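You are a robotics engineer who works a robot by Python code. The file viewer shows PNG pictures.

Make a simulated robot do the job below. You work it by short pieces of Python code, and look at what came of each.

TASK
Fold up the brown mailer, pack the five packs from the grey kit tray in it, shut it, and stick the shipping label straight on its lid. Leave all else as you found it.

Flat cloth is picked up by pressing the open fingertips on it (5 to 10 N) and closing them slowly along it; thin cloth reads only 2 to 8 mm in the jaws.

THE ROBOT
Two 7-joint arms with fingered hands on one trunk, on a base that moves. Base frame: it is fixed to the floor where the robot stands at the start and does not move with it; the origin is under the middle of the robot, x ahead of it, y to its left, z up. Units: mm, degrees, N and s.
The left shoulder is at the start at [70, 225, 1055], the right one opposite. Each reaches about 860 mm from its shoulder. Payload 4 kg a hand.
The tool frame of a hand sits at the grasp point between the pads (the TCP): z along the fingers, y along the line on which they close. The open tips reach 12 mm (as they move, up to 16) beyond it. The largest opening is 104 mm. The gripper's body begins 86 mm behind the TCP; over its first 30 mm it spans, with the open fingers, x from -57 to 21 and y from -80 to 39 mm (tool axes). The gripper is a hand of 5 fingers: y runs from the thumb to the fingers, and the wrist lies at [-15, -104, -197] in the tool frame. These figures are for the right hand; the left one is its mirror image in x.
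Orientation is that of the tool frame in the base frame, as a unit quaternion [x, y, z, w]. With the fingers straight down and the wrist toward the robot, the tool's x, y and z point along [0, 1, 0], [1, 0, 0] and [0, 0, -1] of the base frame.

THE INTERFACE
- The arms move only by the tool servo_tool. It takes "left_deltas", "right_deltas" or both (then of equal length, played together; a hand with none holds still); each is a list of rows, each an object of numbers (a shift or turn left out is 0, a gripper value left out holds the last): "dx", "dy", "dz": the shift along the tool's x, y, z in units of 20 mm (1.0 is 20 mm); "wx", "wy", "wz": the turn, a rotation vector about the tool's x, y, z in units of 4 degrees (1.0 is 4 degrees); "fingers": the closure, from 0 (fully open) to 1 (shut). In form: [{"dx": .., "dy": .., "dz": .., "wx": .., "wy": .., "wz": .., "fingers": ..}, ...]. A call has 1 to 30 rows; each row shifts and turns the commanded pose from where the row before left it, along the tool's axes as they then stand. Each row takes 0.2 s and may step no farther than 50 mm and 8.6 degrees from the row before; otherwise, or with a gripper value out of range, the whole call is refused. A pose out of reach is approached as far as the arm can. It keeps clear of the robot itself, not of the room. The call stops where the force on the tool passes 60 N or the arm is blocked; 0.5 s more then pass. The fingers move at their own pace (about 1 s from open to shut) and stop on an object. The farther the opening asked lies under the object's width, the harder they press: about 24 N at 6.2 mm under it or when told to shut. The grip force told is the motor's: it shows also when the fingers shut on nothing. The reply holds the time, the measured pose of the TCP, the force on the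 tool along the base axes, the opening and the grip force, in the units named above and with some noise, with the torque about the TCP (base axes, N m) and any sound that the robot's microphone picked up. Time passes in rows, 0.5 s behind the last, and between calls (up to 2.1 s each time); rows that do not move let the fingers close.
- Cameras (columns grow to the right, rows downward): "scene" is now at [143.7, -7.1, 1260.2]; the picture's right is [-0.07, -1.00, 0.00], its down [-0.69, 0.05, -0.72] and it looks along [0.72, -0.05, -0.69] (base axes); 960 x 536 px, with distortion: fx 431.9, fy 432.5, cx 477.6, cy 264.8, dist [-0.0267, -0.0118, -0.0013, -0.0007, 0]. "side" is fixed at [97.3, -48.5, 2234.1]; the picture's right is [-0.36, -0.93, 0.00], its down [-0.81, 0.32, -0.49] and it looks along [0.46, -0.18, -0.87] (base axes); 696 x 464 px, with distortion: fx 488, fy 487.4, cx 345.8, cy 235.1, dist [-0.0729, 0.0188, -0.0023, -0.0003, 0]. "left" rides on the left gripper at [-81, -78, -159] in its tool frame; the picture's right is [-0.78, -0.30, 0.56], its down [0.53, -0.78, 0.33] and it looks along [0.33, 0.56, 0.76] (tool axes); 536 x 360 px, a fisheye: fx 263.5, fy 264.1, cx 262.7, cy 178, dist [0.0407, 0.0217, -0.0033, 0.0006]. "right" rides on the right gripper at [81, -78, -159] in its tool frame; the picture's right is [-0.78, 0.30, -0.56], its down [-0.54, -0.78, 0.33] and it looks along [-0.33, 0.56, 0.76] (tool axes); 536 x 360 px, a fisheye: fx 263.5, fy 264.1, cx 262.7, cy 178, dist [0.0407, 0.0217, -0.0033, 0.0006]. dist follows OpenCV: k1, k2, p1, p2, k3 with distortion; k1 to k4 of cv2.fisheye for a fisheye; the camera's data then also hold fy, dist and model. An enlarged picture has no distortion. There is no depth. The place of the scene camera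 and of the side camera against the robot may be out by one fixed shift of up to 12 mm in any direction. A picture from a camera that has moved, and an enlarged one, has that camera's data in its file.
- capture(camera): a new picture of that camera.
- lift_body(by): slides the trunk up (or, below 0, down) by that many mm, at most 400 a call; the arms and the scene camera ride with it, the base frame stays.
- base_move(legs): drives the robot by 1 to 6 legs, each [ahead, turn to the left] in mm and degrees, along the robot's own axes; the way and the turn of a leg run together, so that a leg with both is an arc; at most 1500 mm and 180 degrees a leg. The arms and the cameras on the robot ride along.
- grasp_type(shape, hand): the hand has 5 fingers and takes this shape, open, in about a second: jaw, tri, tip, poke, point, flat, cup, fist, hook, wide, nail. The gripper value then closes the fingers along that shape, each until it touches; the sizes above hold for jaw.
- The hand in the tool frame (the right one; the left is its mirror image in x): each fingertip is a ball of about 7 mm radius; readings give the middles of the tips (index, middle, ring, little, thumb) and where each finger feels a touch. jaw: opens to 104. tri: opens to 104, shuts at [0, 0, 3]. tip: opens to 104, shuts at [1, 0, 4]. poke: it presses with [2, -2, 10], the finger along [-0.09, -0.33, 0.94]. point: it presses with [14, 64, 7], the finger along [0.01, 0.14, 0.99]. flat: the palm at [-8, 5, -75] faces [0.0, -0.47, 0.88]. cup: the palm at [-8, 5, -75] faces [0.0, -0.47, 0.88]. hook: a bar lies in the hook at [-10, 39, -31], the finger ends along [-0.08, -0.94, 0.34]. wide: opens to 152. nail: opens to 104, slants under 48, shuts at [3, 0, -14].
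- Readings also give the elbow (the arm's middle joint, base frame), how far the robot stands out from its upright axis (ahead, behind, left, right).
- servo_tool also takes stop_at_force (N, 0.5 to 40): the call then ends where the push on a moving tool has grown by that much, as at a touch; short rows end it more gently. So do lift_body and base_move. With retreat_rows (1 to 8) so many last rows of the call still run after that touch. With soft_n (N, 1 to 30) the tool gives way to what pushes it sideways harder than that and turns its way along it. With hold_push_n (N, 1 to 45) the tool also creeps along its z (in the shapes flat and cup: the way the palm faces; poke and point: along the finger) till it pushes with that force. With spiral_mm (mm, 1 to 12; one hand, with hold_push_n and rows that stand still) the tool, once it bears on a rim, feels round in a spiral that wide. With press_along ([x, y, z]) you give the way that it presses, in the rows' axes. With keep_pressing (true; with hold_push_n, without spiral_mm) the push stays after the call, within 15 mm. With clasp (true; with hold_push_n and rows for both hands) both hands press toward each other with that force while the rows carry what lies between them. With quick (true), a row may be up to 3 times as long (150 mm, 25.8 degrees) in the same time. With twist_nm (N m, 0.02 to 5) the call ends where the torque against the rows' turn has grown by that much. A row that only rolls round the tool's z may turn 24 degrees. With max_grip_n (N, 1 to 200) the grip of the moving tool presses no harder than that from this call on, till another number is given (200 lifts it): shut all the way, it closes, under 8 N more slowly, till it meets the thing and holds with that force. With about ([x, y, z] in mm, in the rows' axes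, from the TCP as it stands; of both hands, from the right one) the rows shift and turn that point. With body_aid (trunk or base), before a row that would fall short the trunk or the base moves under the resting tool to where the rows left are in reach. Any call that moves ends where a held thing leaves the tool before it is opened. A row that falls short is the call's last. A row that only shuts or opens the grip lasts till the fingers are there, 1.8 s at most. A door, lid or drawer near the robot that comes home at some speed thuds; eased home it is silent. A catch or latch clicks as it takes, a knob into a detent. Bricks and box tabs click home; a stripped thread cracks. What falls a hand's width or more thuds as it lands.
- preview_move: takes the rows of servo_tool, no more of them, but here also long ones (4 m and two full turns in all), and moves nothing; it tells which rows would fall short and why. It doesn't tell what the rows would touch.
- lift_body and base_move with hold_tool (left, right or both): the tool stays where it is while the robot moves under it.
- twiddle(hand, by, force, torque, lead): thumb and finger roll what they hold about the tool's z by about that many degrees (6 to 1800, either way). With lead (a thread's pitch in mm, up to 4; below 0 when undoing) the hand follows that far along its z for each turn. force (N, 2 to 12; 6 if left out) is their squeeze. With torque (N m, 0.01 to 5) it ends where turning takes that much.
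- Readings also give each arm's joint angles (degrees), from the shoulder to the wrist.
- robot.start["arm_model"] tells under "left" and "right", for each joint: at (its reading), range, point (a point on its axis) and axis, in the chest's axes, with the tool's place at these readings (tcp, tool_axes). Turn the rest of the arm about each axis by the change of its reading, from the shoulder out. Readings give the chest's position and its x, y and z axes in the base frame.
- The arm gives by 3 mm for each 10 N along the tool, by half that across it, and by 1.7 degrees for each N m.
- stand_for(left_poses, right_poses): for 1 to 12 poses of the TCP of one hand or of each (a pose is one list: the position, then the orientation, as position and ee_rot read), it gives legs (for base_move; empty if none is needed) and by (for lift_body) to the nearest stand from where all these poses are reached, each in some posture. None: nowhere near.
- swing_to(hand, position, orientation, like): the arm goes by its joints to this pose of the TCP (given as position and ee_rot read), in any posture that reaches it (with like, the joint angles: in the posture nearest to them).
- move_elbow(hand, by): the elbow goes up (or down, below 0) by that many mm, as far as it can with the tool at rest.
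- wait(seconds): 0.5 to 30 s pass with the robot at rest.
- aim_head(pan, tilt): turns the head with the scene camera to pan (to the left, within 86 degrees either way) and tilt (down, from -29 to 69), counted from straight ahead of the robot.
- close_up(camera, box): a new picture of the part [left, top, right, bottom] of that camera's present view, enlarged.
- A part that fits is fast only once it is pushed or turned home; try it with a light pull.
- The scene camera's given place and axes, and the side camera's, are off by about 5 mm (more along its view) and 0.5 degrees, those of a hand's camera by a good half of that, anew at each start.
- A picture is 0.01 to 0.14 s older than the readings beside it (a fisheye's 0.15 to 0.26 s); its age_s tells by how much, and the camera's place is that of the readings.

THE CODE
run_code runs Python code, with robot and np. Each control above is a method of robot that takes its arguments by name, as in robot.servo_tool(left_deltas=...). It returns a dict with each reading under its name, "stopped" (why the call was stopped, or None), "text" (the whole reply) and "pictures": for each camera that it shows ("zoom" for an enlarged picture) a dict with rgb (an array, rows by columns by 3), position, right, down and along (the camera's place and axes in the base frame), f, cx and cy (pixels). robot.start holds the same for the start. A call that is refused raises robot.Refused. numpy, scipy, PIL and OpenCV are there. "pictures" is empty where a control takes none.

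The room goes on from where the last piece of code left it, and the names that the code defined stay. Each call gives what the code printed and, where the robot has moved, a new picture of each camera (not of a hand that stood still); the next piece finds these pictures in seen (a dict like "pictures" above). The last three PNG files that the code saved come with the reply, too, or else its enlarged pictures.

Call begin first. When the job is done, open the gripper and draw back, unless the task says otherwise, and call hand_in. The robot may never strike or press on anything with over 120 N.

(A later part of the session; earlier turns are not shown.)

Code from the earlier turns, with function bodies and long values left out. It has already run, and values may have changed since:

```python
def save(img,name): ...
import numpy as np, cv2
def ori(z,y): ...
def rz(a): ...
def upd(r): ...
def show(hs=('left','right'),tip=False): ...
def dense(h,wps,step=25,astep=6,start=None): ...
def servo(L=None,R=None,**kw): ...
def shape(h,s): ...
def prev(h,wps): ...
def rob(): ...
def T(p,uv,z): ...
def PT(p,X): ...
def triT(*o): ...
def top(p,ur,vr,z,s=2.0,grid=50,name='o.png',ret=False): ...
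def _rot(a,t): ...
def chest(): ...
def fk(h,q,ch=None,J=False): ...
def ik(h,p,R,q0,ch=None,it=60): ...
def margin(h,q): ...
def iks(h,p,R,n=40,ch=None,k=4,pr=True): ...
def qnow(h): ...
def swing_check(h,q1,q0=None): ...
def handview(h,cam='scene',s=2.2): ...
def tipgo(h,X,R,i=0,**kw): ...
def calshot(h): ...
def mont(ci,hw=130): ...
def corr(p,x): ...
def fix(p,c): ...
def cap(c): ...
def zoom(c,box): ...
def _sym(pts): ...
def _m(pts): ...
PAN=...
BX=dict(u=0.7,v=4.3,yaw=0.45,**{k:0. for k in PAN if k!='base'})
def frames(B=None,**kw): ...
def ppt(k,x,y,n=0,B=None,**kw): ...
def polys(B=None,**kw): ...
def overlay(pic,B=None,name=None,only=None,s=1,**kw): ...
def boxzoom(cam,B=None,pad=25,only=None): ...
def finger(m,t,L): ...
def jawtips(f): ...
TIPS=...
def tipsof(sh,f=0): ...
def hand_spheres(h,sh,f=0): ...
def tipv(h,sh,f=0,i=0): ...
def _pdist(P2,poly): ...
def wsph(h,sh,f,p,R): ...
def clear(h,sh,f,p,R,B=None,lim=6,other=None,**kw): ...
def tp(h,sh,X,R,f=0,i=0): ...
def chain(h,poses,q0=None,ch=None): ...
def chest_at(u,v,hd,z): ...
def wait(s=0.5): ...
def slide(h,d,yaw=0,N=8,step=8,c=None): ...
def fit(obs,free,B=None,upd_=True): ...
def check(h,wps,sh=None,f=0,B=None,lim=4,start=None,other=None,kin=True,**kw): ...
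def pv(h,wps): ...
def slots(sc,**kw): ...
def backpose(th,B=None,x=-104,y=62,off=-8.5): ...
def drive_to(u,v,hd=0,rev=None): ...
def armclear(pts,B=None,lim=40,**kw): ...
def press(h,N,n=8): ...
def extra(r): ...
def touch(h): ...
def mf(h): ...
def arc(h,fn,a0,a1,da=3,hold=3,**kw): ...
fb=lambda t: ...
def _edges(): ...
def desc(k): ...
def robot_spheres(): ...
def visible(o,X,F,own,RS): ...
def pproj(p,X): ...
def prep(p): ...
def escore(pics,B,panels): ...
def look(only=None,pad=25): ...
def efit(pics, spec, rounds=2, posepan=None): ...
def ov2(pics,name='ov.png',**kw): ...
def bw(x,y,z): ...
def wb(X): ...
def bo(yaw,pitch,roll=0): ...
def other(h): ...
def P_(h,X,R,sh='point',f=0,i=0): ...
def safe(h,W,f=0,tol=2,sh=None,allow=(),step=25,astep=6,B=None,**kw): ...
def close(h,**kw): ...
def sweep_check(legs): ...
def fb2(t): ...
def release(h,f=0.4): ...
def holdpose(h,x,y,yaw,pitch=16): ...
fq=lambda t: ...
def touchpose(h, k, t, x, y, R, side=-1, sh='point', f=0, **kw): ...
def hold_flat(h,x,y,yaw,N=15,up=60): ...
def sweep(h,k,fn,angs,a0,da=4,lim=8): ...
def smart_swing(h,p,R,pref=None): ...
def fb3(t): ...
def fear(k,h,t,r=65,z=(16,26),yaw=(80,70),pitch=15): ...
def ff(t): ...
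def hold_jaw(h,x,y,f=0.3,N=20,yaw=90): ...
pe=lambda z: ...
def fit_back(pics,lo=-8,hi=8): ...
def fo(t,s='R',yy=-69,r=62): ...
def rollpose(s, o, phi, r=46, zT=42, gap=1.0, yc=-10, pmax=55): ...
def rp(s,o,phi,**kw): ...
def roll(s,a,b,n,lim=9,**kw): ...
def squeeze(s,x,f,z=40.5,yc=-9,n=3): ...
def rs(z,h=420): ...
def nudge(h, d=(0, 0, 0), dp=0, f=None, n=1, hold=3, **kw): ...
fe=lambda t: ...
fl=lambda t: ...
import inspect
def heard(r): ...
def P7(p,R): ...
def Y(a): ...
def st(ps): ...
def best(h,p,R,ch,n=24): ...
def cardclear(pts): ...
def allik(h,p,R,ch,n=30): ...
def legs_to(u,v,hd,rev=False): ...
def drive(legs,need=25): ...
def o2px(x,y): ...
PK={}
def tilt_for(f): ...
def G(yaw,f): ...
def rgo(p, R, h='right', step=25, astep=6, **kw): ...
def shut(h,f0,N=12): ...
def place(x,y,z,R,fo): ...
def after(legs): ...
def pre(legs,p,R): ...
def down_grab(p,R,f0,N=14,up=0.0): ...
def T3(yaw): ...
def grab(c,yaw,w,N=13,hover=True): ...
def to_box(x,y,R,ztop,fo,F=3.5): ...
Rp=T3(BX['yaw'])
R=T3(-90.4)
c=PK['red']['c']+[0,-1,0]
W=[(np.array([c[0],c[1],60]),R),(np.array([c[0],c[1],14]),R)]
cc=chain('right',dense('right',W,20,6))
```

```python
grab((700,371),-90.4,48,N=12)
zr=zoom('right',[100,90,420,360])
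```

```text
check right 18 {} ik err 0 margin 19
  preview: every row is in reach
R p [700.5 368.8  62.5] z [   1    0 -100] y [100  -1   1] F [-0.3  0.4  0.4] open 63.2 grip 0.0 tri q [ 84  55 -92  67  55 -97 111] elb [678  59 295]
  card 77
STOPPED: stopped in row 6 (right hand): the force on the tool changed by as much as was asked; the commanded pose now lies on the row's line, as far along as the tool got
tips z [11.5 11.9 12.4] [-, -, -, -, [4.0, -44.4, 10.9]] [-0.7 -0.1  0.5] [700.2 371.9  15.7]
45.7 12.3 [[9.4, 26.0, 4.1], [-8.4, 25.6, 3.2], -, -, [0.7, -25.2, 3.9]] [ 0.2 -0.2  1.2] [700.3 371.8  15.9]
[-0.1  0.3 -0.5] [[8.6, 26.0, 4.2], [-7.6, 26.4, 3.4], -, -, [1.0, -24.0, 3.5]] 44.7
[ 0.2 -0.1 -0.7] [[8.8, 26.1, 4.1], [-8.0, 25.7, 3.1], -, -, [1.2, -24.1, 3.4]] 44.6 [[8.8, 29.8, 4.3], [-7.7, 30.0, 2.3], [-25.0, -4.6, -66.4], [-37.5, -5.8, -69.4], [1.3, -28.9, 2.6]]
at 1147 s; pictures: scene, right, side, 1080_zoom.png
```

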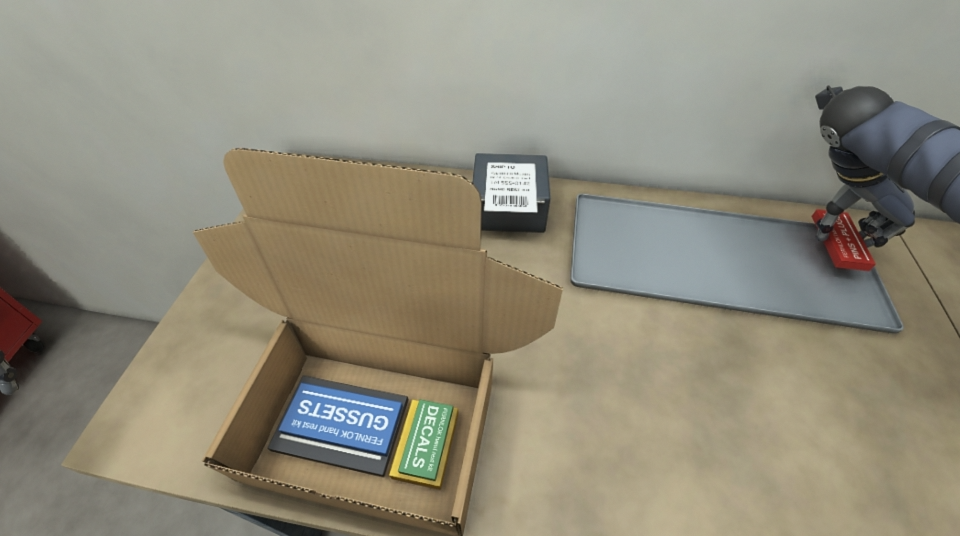

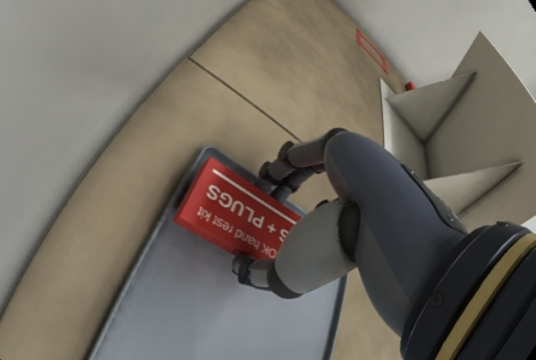

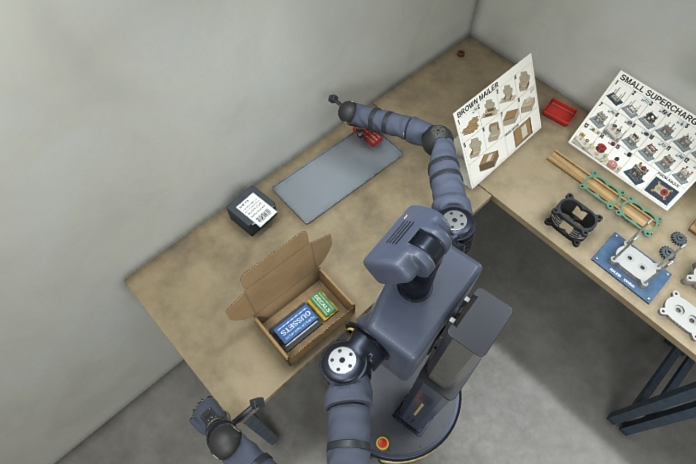

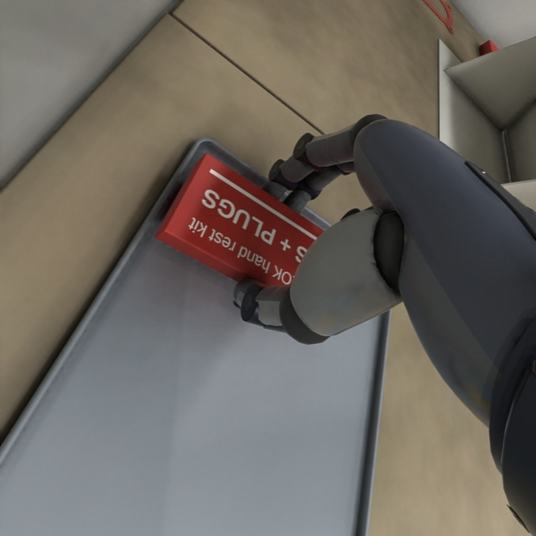

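```python
rgo((680,360,70),T3(-85),step=14)
rgo((500,345,80),T3(-35),step=18)
dA=zoom('scene',[440,140,600,240]); save(dA['rgb'],'dA.png')
drive([[-205,0]])
Rp=T3(BX['yaw'])
to_box(-33,3,Rp,20.5,0.38,2.5)
zz=zoom('scene',[260,200,510,360]); save(zz['rgb'],'b.png')
```

```text
check right 4 {} ik err 0 margin 17
  preview: every row is in reach
R p [679.9 357.9  69.6] z [   1    0 -100] y [100   9   2] F [ 0.8  0.4 -0.2] open 44.6 grip 12.3 tri q [ 84  58 -89  76  53 -98 110] elb [692  47 295]
  card 66
check right 19 {} ik err 0 margin 17
  preview: every row is in reach
R p [500.6 342.6  80.2] z [   0    1 -100] y [57 82  0] F [ 0.9 -0.6 -2. ] open 44.6 grip 11.9 tri q [ 85  58 -91 103  49 -86  92] elb [693  48 300]
  card 67
sweep (50, 'card')
robot [ 273.3 -486.4    7.8]
check right 59 {} ik err 0 margin 8
  preview: every row is in reach
[[8.7, 26.3, 3.6], [-8.0, 25.1, 2.1], -, -, [0.3, -23.0, 2.7]] [ 0.1  0.4 -0.7]
STOPPED: stopped in row 6 (right hand): the force on the tool changed by as much as was asked; the commanded pose now lies on the row's line, as far along as the tool got
down at [-32.6   1.5  38.4] [-0.3  0.2  0.7]
[-0.1  0.1  0.2] -
check right 4 {} ik err 0 margin 12
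  preview: every row is in reach
R p [ 40.9 -25.4 125.9] z [   1    1 -100] y [  3 100   1] F [ 0.1 -0.1  0.5] open 64.1 grip 0.0 tri q [  90  -11  -89   84   53 -100  102] elb [356 -80 320]
  card 421
check right 34 {} ik err 0 margin 7
  preview: every row is in reach
R p [381.7 -26.8 132.2] z [   0    2 -100] y [  4 100   2] F [-0.4  0.4  0. ] open 64.1 grip 0.0 tri q [ 94  52 -92 138  54 -93  96] elb [ 699 -136  333]
  card 175
check right 15 {} ik err 0 margin 8
  preview: every row is in reach
R p [407.7 113.2  97. ] z [   0    1 -100] y [  4 100   1] F [0.  0.3 0.2] open 64.1 grip 0.0 tri q [ 90  51 -95 111  52 -74  76] elb [ 696 -129  317]
  card 169
at 1175 s; pictures: scene, right, left, side, dA.png, b.png
```

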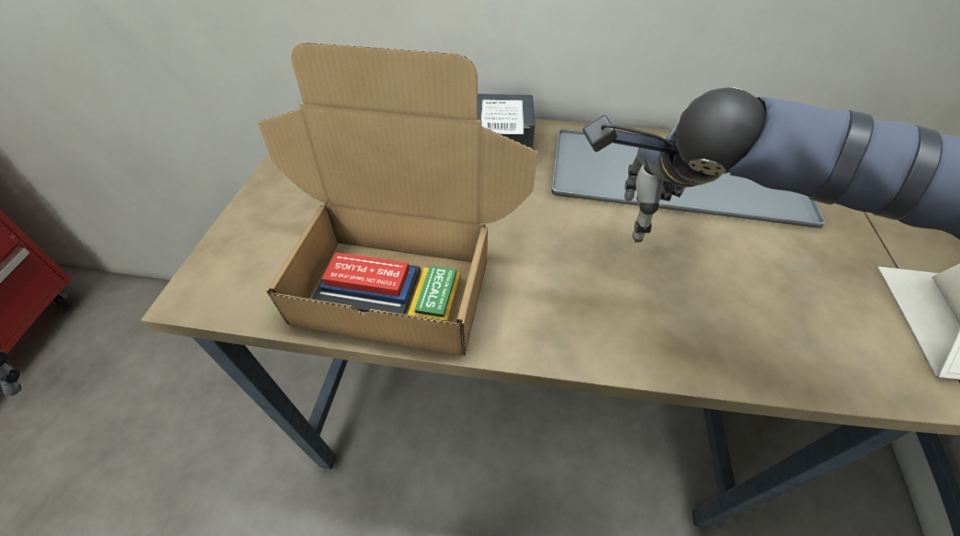

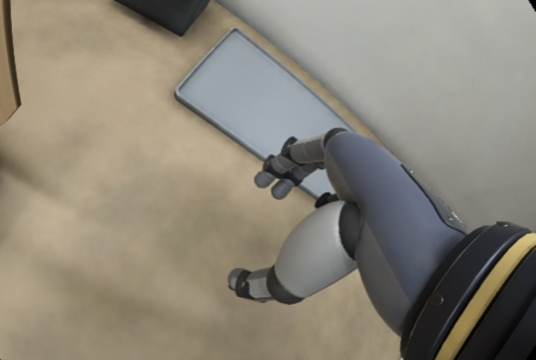

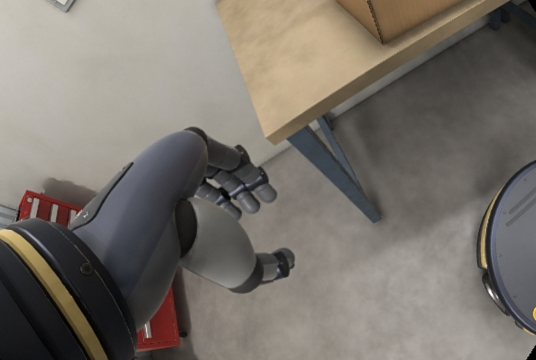

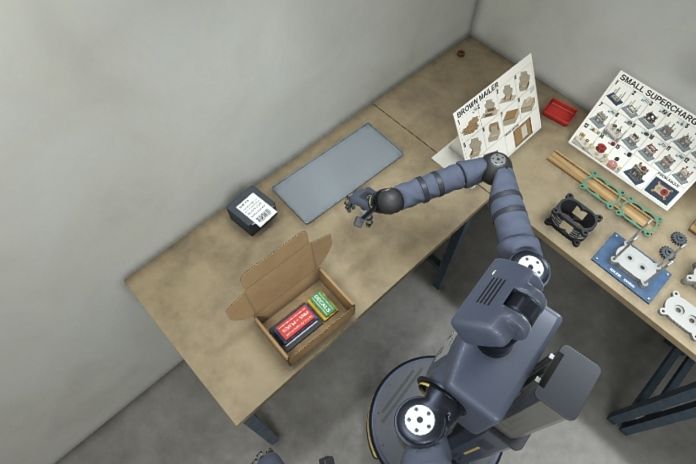

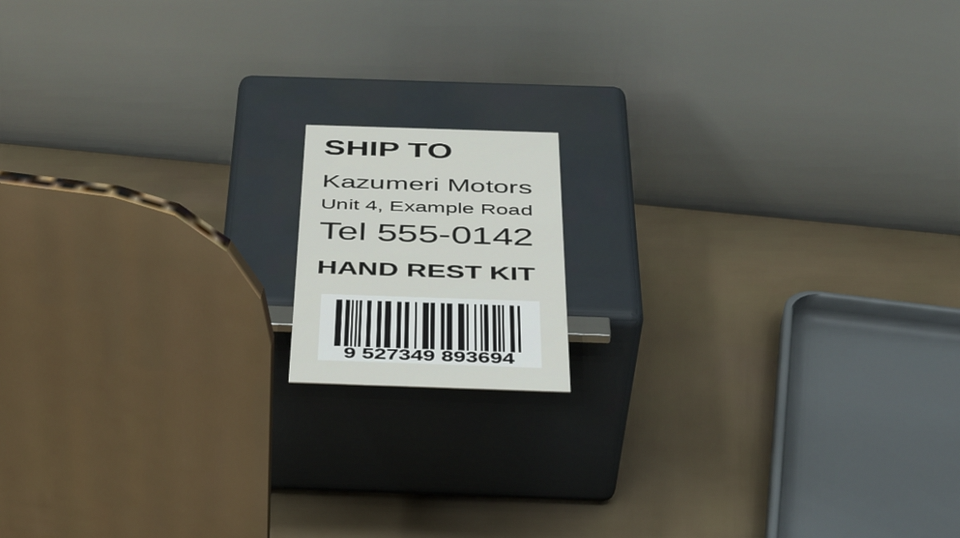

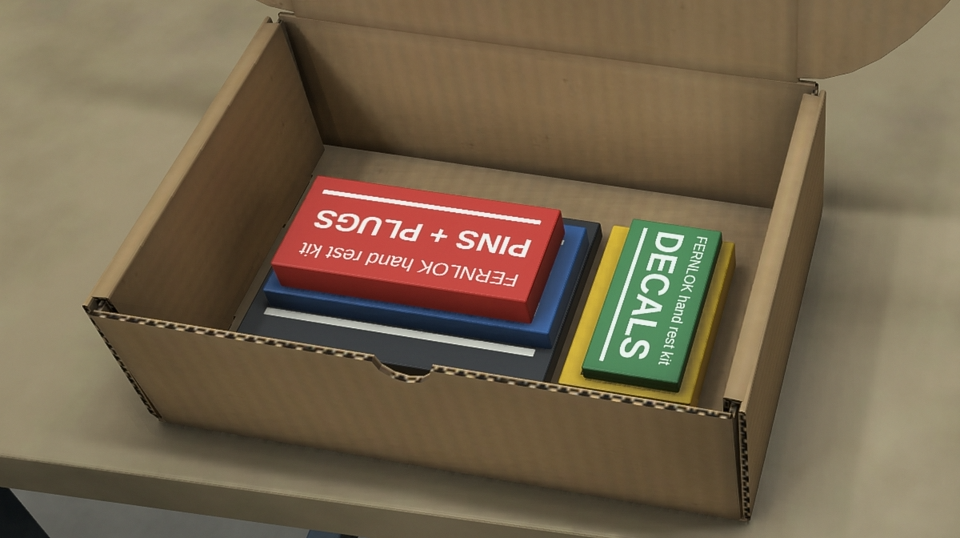

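```python
rgo((380,20,120),T3(20))
upd(robot.aim_head(pan=-65,tilt=38)); c1=cap('scene')
uv=PT(c1,np.array([[818,-35,0],[1244,-29,0],[1244,75,300],[818,70,300.]])); print(uv)
print({k:(v[0],v[1],v[2],np.round(v[3],1).tolist()) for k,v in PAN.items() if k in('back','front','lid','dL','dR','tuck','oR','sR','iR')})
```

```text
check right 10 {} ik err 0 margin 16
  preview: every row is in reach
R p [382.5  15.1 123.2] z [  -1    1 -100] y [-34  94   1] F [-0.2  0.1 -0.1] open 64.1 grip 0.0 tri q [ 94  60 -94 129  58 -69  64] elb [ 732 -165  323]
  card 185
[[459.6 297.4]
 [558.1 199.7]
 [528.9  63.9]
 [396.5 121.5]]
{'back': ('base', (0, 80), 0, [[121.0, 0.0], [121.0, 78.4], [-121.0, 78.4], [-121.0, 0.0]]), 'front': ('base', (0, -80), 180, [[121.0, 0.0], [121.0, 77.7], [-121.0, 77.7], [-121.0, 0.0]]), 'lid': ('back', (0, 78.4), 0, [[112.5, 0.0], [112.5, 155.0], [-112.5, 155.0], [-112.5, 0.0]]), 'dL': ('lid', (-112.5, 0), 90, [[2, 0], [4, 10], [9, 20], [26, 41], [66, 69], [123, 69], [147, 0]]), 'dR': ('lid', (112.5, 0), -90, [[-2, 0], [-4, 10], [-9, 20], [-26, 41], [-66, 69], [-123, 69], [-147, 0]]), 'tuck': ('lid', (0, 155), 0, [[108, 0], [108, 52], [102, 66], [88, 72], [-88, 72], [-102, 66], [-108, 52], [-108, 0]]), 'oR': ('base', (123.6, 0), -90, [[81.0, 0.0], [81.0, 78.5], [-81.0, 78.5], [-81.0, 0.0]]), 'sR': ('oR', (0, 78.5), 0, [[76.0, 0.0], [76.0, 6.7], [-76.0, 6.7], [-76.0, 0.0]]), 'iR': ('sR', (0, 6.7), 0, [[75.5, 0.0], [74.0, 76.5], [57.0, 76.5], [56.0, 79.5], [29.0, 79.5], [28.0, 76.5], [-28.0, 76.5], [-29.0, 79.5], [-56.0, 79.5], [-57.0, 76.5], [-74.0, 76.5], [-75.5, 0.0]])}
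at 1178 s; pictures: scene, right, side
```

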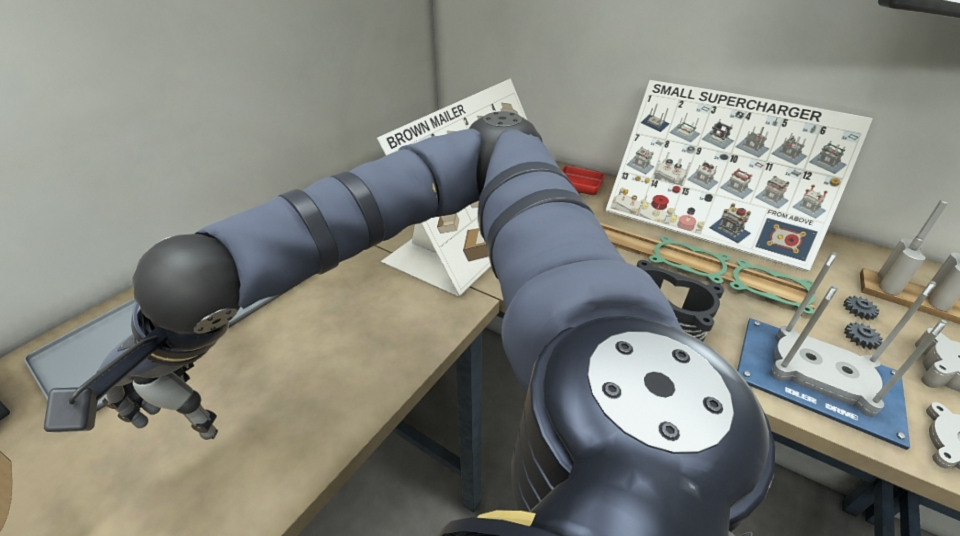

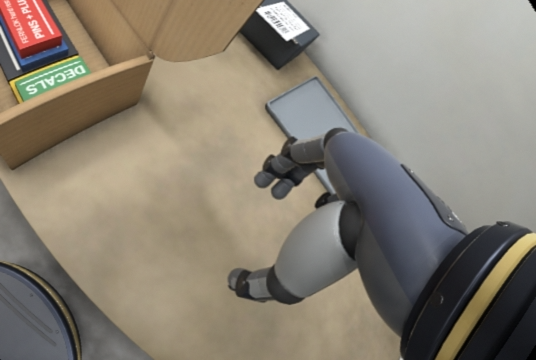

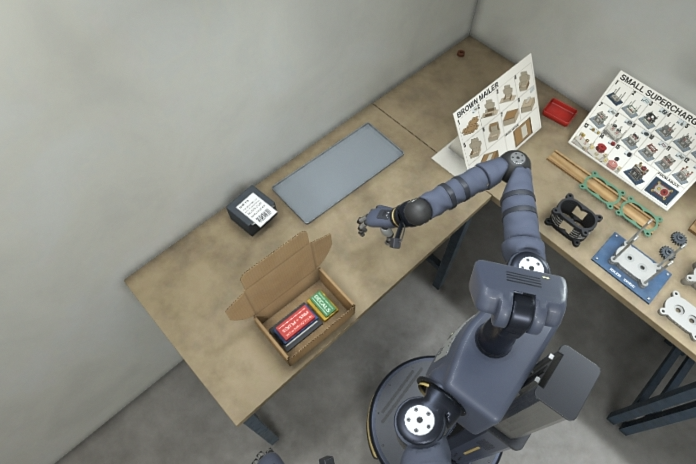

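```python
upd(robot.aim_head(pan=0,tilt=45))
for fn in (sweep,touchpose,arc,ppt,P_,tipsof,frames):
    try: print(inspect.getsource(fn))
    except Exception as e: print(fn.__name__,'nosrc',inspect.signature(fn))
print(TIPS['point'])
upd(robot.lift_body(by=100)); print(chest()[0])
legs=[[-160,0],[0,82],[235,0],[0,-92],[100,0]]; print(after(legs))
drive(legs); show()
```

```text
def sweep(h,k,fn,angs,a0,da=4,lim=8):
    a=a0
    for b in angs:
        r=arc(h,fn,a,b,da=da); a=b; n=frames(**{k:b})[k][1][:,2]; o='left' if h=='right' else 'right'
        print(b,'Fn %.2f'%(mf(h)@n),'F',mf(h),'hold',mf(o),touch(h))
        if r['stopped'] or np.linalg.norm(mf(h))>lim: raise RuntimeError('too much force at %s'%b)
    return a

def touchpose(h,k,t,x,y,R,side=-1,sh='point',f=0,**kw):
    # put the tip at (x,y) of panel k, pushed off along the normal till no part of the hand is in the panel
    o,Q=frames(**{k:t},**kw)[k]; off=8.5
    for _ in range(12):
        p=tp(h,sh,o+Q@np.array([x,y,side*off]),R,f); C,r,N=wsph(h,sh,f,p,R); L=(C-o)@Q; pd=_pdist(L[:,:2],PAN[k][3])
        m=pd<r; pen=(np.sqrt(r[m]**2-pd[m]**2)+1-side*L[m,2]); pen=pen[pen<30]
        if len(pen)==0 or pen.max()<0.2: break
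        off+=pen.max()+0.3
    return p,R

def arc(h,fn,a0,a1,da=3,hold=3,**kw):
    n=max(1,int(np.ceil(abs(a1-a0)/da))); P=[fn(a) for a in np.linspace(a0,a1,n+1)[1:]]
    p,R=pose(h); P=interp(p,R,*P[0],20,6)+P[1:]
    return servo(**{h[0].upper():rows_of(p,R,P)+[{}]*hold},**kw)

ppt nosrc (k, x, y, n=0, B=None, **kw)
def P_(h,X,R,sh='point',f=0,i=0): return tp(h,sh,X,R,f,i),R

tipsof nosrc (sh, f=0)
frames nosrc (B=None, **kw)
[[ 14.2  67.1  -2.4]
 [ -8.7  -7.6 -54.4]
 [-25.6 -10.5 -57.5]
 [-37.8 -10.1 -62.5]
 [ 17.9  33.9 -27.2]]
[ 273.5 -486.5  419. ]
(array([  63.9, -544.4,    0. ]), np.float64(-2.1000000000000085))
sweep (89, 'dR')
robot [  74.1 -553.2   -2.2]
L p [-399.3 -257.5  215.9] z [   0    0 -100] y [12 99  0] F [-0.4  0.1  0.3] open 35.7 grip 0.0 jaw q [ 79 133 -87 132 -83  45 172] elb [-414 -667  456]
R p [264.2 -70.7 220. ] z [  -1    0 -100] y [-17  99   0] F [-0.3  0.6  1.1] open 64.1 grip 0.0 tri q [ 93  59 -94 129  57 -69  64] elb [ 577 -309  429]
at 1193 s; pictures: scene, right, left, side
```

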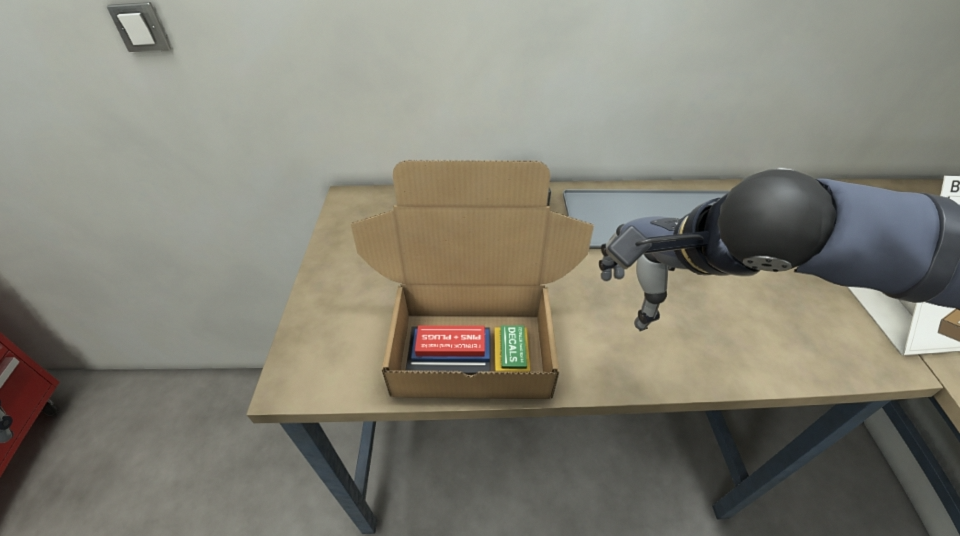

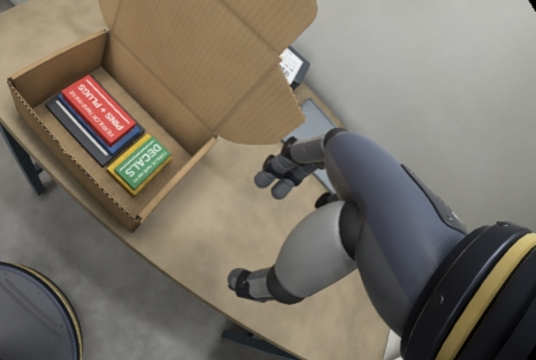

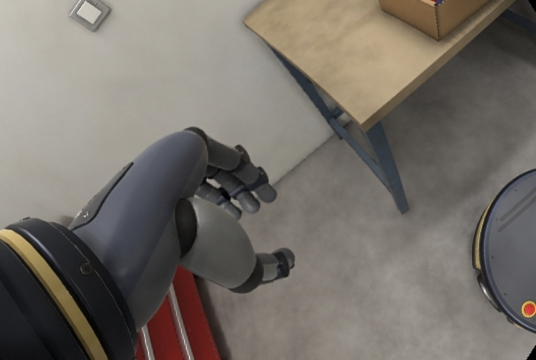

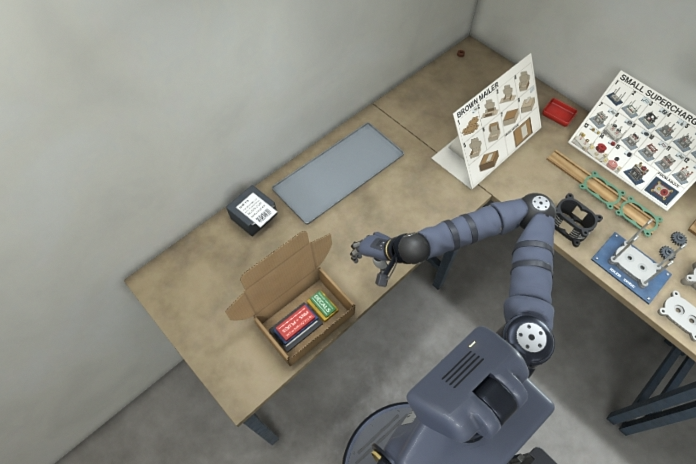

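```python
pics=look(); efit(pics,{'pose':4,'back':8,'front':4,'lid':6,'dL':8,'dR':8,'tuck':6}); ov2(pics)
for k in ('lid','tuck','dR','dL'):
    o,Q=frames()[k]; print(k,wb(o).round(1),(rz(-BX['yaw'])@Q).round(2).T.tolist())
def pinch_tuck(h,x,pitch=0,yaw=0,s=22):
    o,Q=frames()['tuck']; n=Q[:,2]; R=ori(-Q[:,1],-n)   # fingers down along the flap, fingers behind it
    return o+Q@[x,s,0],R
for vv,cz in ((-553,420),(-490,420),(-490,360)):
    ch=chest_at(74,vv,-2.2,cz); print('stand',vv,cz)
    pL,RL=pinch_tuck('left',15); print('  pinch',best('left',pL,RL,ch))
    for yaw,pitch in ((90,45),(70,40),(60,25),(75,20),(45,20)):
        out=[]
        for t in (8,50,100):
            p,R=touchpose('right','dR',t,-100,52,bo(yaw,pitch)); c=clear('right','point',0,p,R,lim=12,other=('left','jaw',0.9,pL,RL),dR=t); b=best('right',p,R,ch,n=10)
            out.append((t,c,b and b[0]))
        print('  ',yaw,pitch,out)
```

```text
{'u': 74.6, 'v': -4.2, 'yaw': -2.3, 'back': 82.5, 'front': 88.5, 'eBL': 90.0, 'eBR': 90.0, 'eFR': 90.0, 'eFL': 90.0, 'lid': 2.5, 'dL': 6.0, 'dR': 10.0, 'tuck': 4.0, 'oL': 90.0, 'sL': 90.0, 'iL': 90.0, 'oR': 88.5, 'sR': 90.0, 'iR': 90.0}
lid [-0.  90.2 78.7] [[1.0, 0.0, 0.0], [-0.0, 0.09, 1.0], [0.0, -1.0, 0.09]]
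tuck [ -0.  103.7 233.1] [[1.0, 0.0, 0.0], [-0.0, 0.02, 1.0], [0.0, -1.0, 0.02]]
dR [112.5  90.2  78.7] [[0.0, -0.09, -1.0], [0.98, -0.17, 0.02], [-0.17, -0.98, 0.09]]
dL [-112.5   90.2   78.7] [[0.0, 0.09, 1.0], [-0.99, -0.1, 0.01], [0.1, -0.99, 0.09]]
stand -553 420
  pinch (37, [93, 14, -88, 77, -121, 77, -114], [-198, -148, 435])
   90 45 [(8, {'dR': ('indextip', 0.5)}, None), (50, {'dR': ('indextip', 0.5)}, 19), (100, {'dR': ('indextip', 0.5)}, 25)]
   70 40 [(8, {'dR': ('index2', 0.1)}, 41), (50, {'dR': ('indextip', 0.5)}, 44), (100, {'dR': ('indextip', 0.5)}, 48)]
   60 25 [(8, {'dR': ('index2', 0.1)}, 34), (50, {'dR': ('indextip', 0.5)}, 31), (100, {'dR': ('indextip', 0.5)}, 41)]
   75 20 [(8, {'dR': ('index2', 0.3)}, 24), (50, {'dR': ('indextip', 0.5)}, 22), (100, {'dR': ('indextip', 0.5)}, 21)]
   45 20 [(8, {'dR': ('index2', 0.2)}, 31), (50, {'dR': ('indextip', 0.5)}, 27), (100, {'dR': ('indextip', 0.5)}, 30)]
stand -490 420
  pinch (31, [93, 19, -87, 93, -122, 84, -104], [-222, -90, 435])
   90 45 [(8, {'dR': ('indextip', 0.5)}, 21), (50, {'dR': ('indextip', 0.5)}, 26), (100, {'dR': ('indextip', 0.5)}, 35)]
   70 40 [(8, {'dR': ('index2', 0.1)}, 44), (50, {'dR': ('indextip', 0.5)}, 46), (100, {'dR': ('indextip', 0.5)}, 49)]
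   60 25 [(8, {'dR': ('index2', 0.1)}, 30), (50, {'dR': ('indextip', 0.5)}, 29), (100, {'dR': ('indextip', 0.5)}, 34)]
   75 20 [(8, {'dR': ('index2', 0.3)}, 21), (50, {'dR': ('indextip', 0.5)}, 18), (100, {'dR': ('indextip', 0.5)}, 17)]
   45 20 [(8, {'dR': ('index2', 0.2)}, 29), (50, {'dR': ('indextip', 0.5)}, 24), (100, {'dR': ('indextip', 0.5)}, 22)]
stand -490 360
  pinch (30, [101, 18, -88, 91, -114, 85, -106], [-220, -95, 423])
   90 45 [(8, {'dR': ('indextip', 0.5)}, 25), (50, {'dR': ('indextip', 0.5)}, 33), (100, {'dR': ('indextip', 0.5)}, 36)]
   70 40 [(8, {'dR': ('index2', 0.1)}, 38), (50, {'dR': ('indextip', 0.5)}, 37), (100, {'dR': ('indextip', 0.5)}, 38)]
   60 25 [(8, {'dR': ('index2', 0.1)}, 22), (50, {'dR': ('indextip', 0.5)}, 19), (100, {'dR': ('indextip', 0.5)}, 23)]
   75 20 [(8, {'dR': ('index2', 0.3)}, 16), (50, {'dR': ('indextip', 0.5)}, 15), (100, {'dR': ('indextip', 0.5)}, 18)]
   45 20 [(8, {'dR': ('index2', 0.2)}, 27), (50, {'dR': ('indextip', 0.5)}, 24), (100, {'dR': ('indextip', 0.5)}, 19)]
at 1193 s; pictures: ov.png
```

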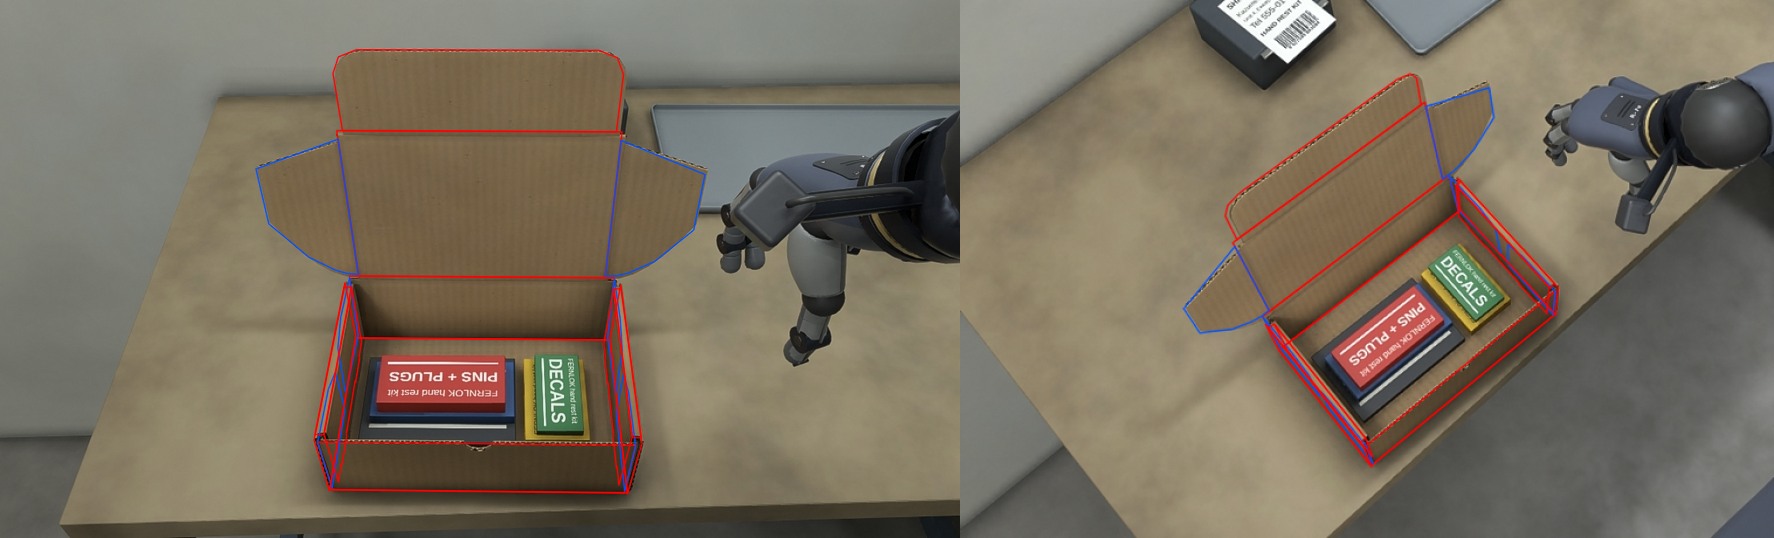

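```python
pL,RL=pinch_tuck('left',25)
o=iks('left',bw(-170,-10,330),RL,n=40,k=5)
smart_swing('left',bw(-170,-10,330),RL,pref=np.array([85,30,-80,90,55,-70,70])); show('left')
safe('right',[(bw(300,-20,200),bo(50,20))],f=0.4,sh='jaw'); shape('right','point'); show('right')
```

```text
margin 29 [ 106   51  -88  115 -108   82 -116] elbow [-388 -246  479] wrist [-115 -108  529]
  margin 29 [ 123   49 -110  115 -101   71 -113] elbow [-383 -265  539] wrist [-115 -108  529]
  margin 29 [105  51 -87 115  72 -83  64] elbow [-388 -245  477] wrist [-115 -108  529]
  margin 14 [-49 133  61 115  82 -65  69] elbow [-375 -274  566] wrist [-115 -108  529]
  margin 12 [ -45  135   55  115  -97   61 -111] elbow [-368 -279  583] wrist [-115 -108  529]
swing [108.   5. 211.] [ 106.   51.  -88.  115. -108.   82. -116.]
refused it found no way there; nothing moved
swing [ 99.   9. 207.] [ 123.   49. -110.  115. -101.   71. -113.]
L p [-96.4  -8.5 329.7] z [   0   -2 -100] y [  4 100  -2] F [-0.6 -0.4 -0.8] open 35.8 grip 0.1 jaw q [ 121   49 -108  114 -102   72 -113] elb [-382 -267  535]
check right 12 {} ik err 0 margin 15
  preview: every row is in reach
R p [371.8 -37.8 199.8] z [-25  23 -94] y [-69  63  34] F [ 0.8 -0.2  0.3] open 0.0 grip 0.1 point q [ 79  80 -90 107 122 -31 -45] elb [ 620 -420  405]
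at 1203 s; pictures: scene, right, left, side
```

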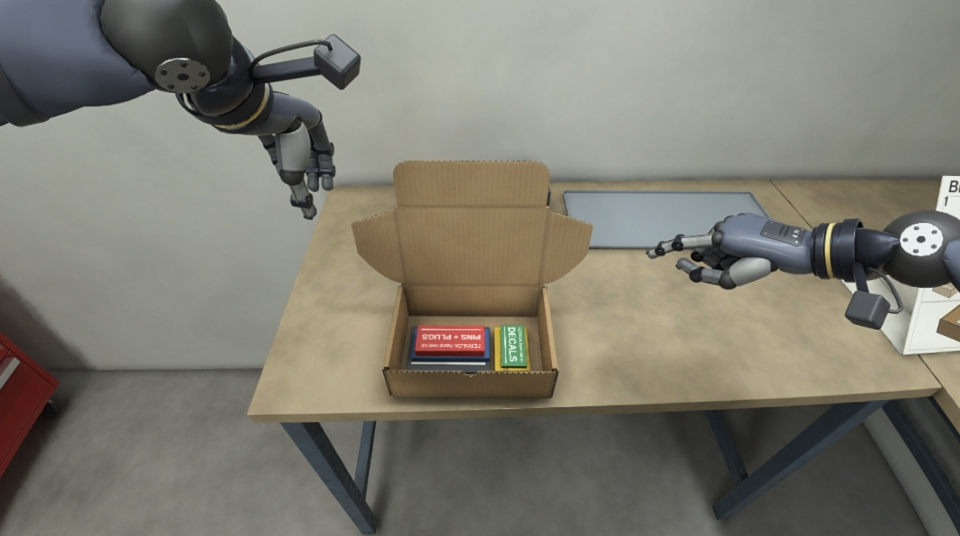

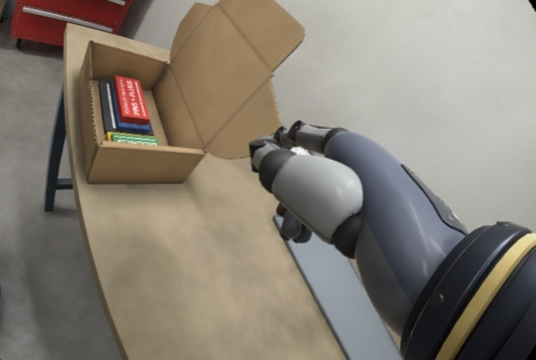

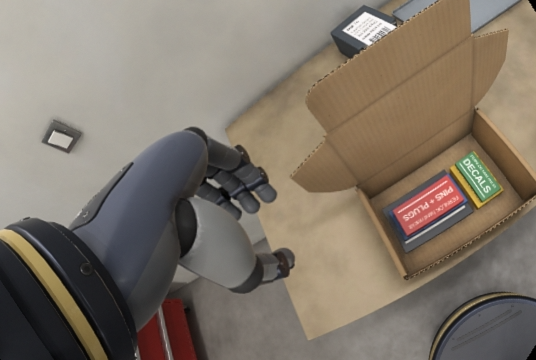

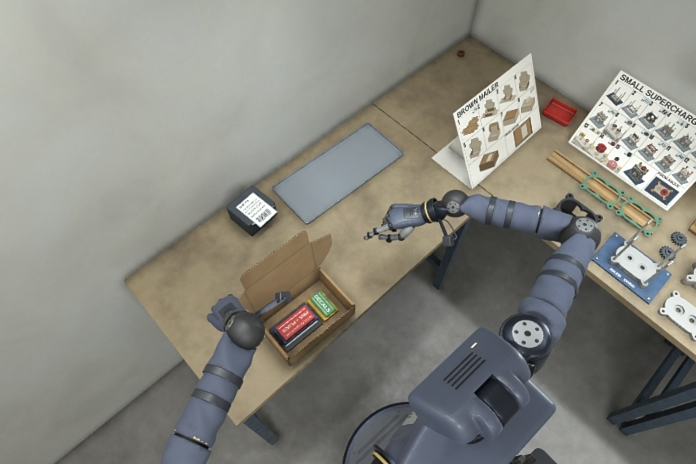

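```python
safe('left',[(pL+[0,0,80],RL),(pL,RL)],f=0.65,step=20)
servo(L=[{'fingers':f} for f in (0.75,0.85,0.92,1.0)]+[{}]*3,max_grip_n=18); show('left'); print(touch('left'),mf('left'))
RD=bo(70,40)
fnR=lambda t: touchpose('right','dR',t,-100,52,RD)
p0,_=fnR(-8)
safe('right',[(p0+[70,-10,10],RD),(p0,RD)],step=20); show('right')
pics=look(); ov2(pics)
```

```text
check left 31 {} ik err 0 margin 31
  preview: every row is in reach
L p [106.   98.7 254.8] z [   0   -1 -100] y [  5 100  -1] F [0.8 0.1 0.4] open 8.1 grip 18.0 jaw q [ 106   10 -108   77 -106   65 -108] elb [-181 -155  503]
[[-5.2, 3.8, 2.4], [10.0, 4.5, 2.4], [28.4, 4.2, 0.1], [42.1, 4.9, -12.1], [-0.4, 0.6, 0.8]] [ 0.1 -0.3  0. ]
check right 23 {} ik err 0 margin 4
  preview: every row is in reach
R p [296.6 107.3 133.8] z [-60  24 -77] y [-71  29  64] F [-0.4  1.4 -0.1] open 96.1 grip 0.0 point q [ 54  36 -51  48 138 -65 -93] elb [ 490 -260  268]
at 1212 s; pictures: scene, right, left, side, ov.png
```

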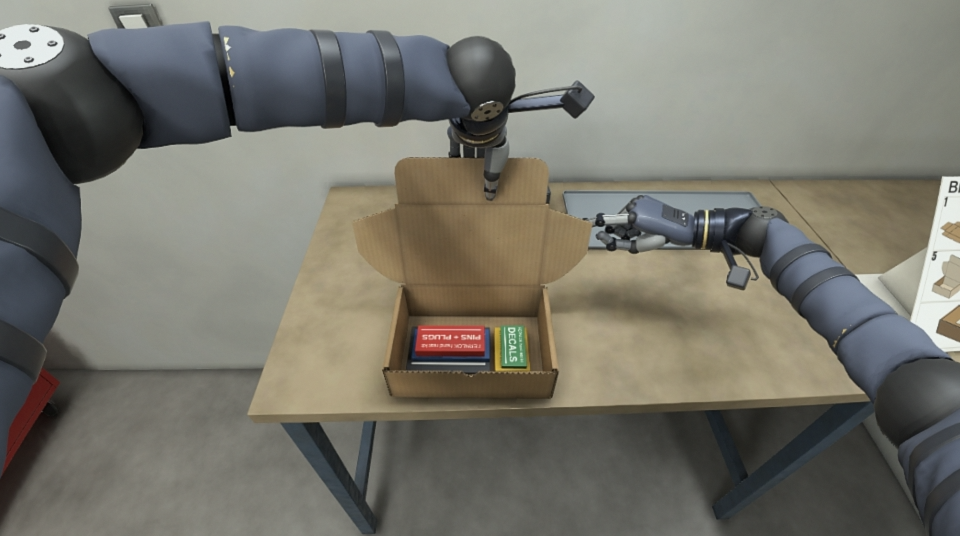

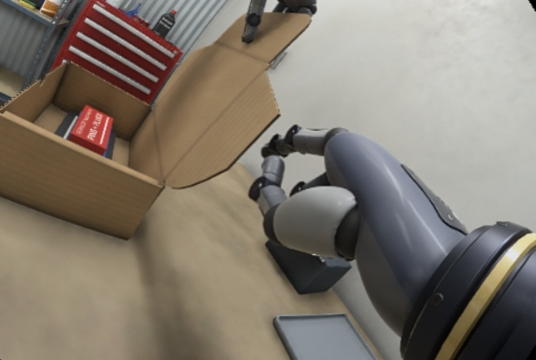

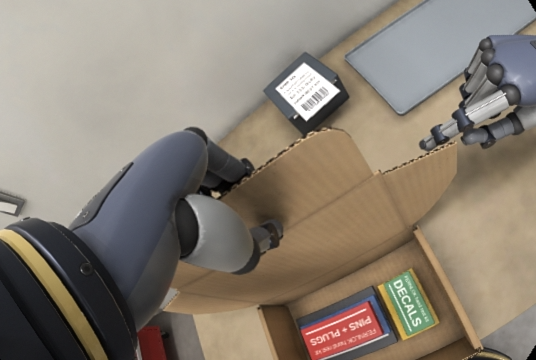

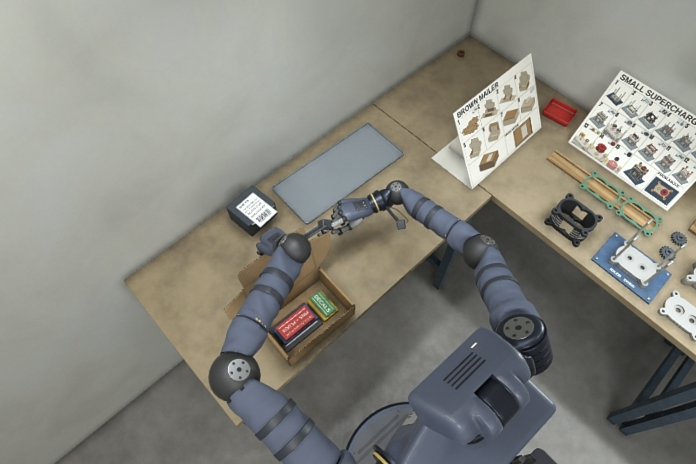

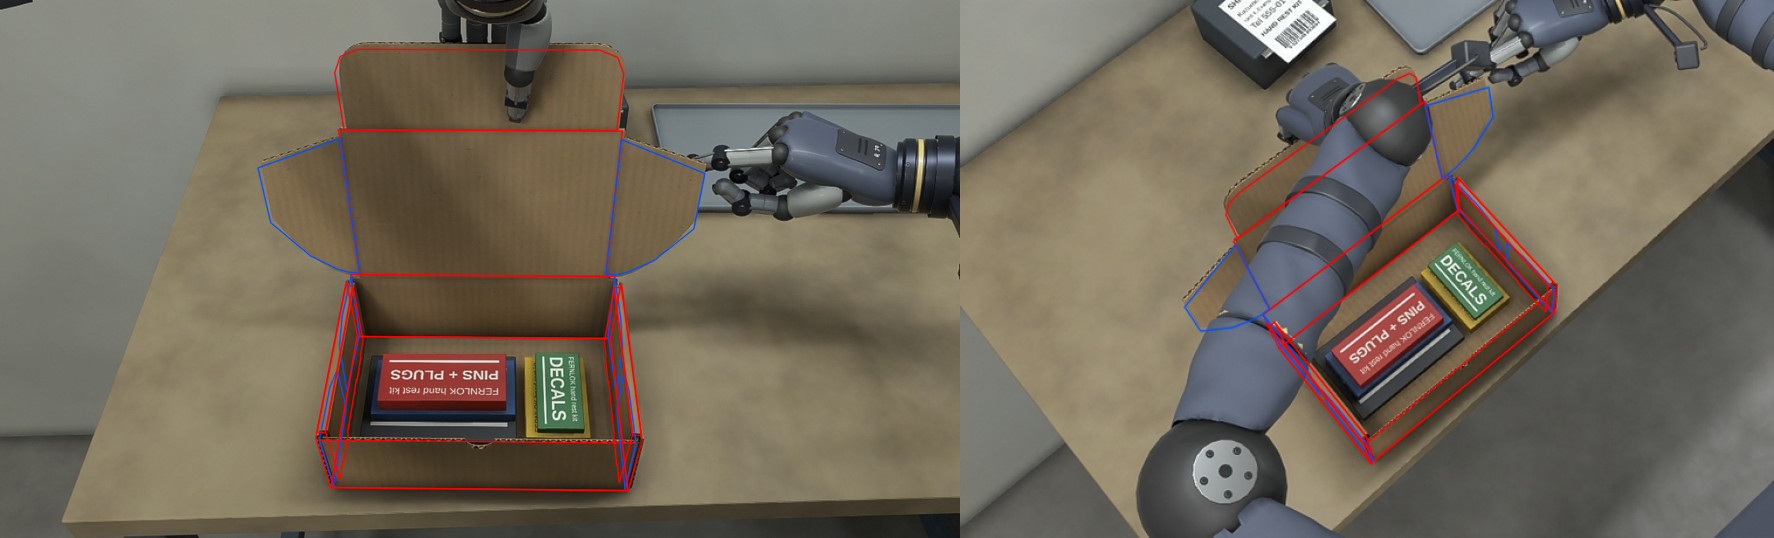

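```python
sweep('right','dR',fnR,[15,35,55,75,95],-8,lim=7)
show()
pics=look(); BX['dR']=95; efit(pics,{'dR':10}); ov2(pics)
```

```text
15 Fn -1.38 F [0.1 1.5 0.2] hold [-0.3 -1.1  1. ] [[20.5, 57.4, -23.7], -, -, -, -]
35 Fn -2.15 F [ 1.2  1.7 -0.4] hold [-0.7 -1.1  1.1] [[19.3, 63.1, -0.2], -, -, -, -]
55 Fn -2.70 F [ 1.6  2.5 -0.2] hold [-0.5 -1.5  1.4] [[17.7, 68.0, 5.4], -, -, -, -]
75 Fn -1.94 F [ 1.8  0.7 -0.7] hold [ 0.  -0.6  1.3] [[19.0, 68.4, 4.5], -, -, -, -]
95 Fn -1.57 F [ 1.7  0.6 -0.6] hold [ 0.1 -0.6  1.2] [[19.0, 67.7, 5.6], -, -, -, -]
L p [106.2  98.6 255.1] z [   0   -1 -100] y [  5 100  -1] F [ 0.2 -0.4  1.3] open 6.5 grip 18.4 jaw q [ 106   10 -108   76 -106   65 -108] elb [-181 -152  502]
R p [242.4  31.8 139.8] z [-60  24 -77] y [-71  29  64] F [ 2.2 -0.   0.8] open 95.8 grip 0.1 point q [ 43  47 -51  80 136 -47 -84] elb [ 537 -326  257]
{'u': 74.6, 'v': -4.2, 'yaw': -2.3, 'back': 82.5, 'front': 88.5, 'eBL': 90.0, 'eBR': 90.0, 'eFR': 90.0, 'eFL': 90.0, 'lid': 2.5, 'dL': 6.0, 'dR': 95.5, 'tuck': 4.0, 'oL': 90.0, 'sL': 90.0, 'iL': 90.0, 'oR': 88.5, 'sR': 90.0, 'iR': 90.0}
at 1222 s; pictures: scene, right, side, ov.png
```

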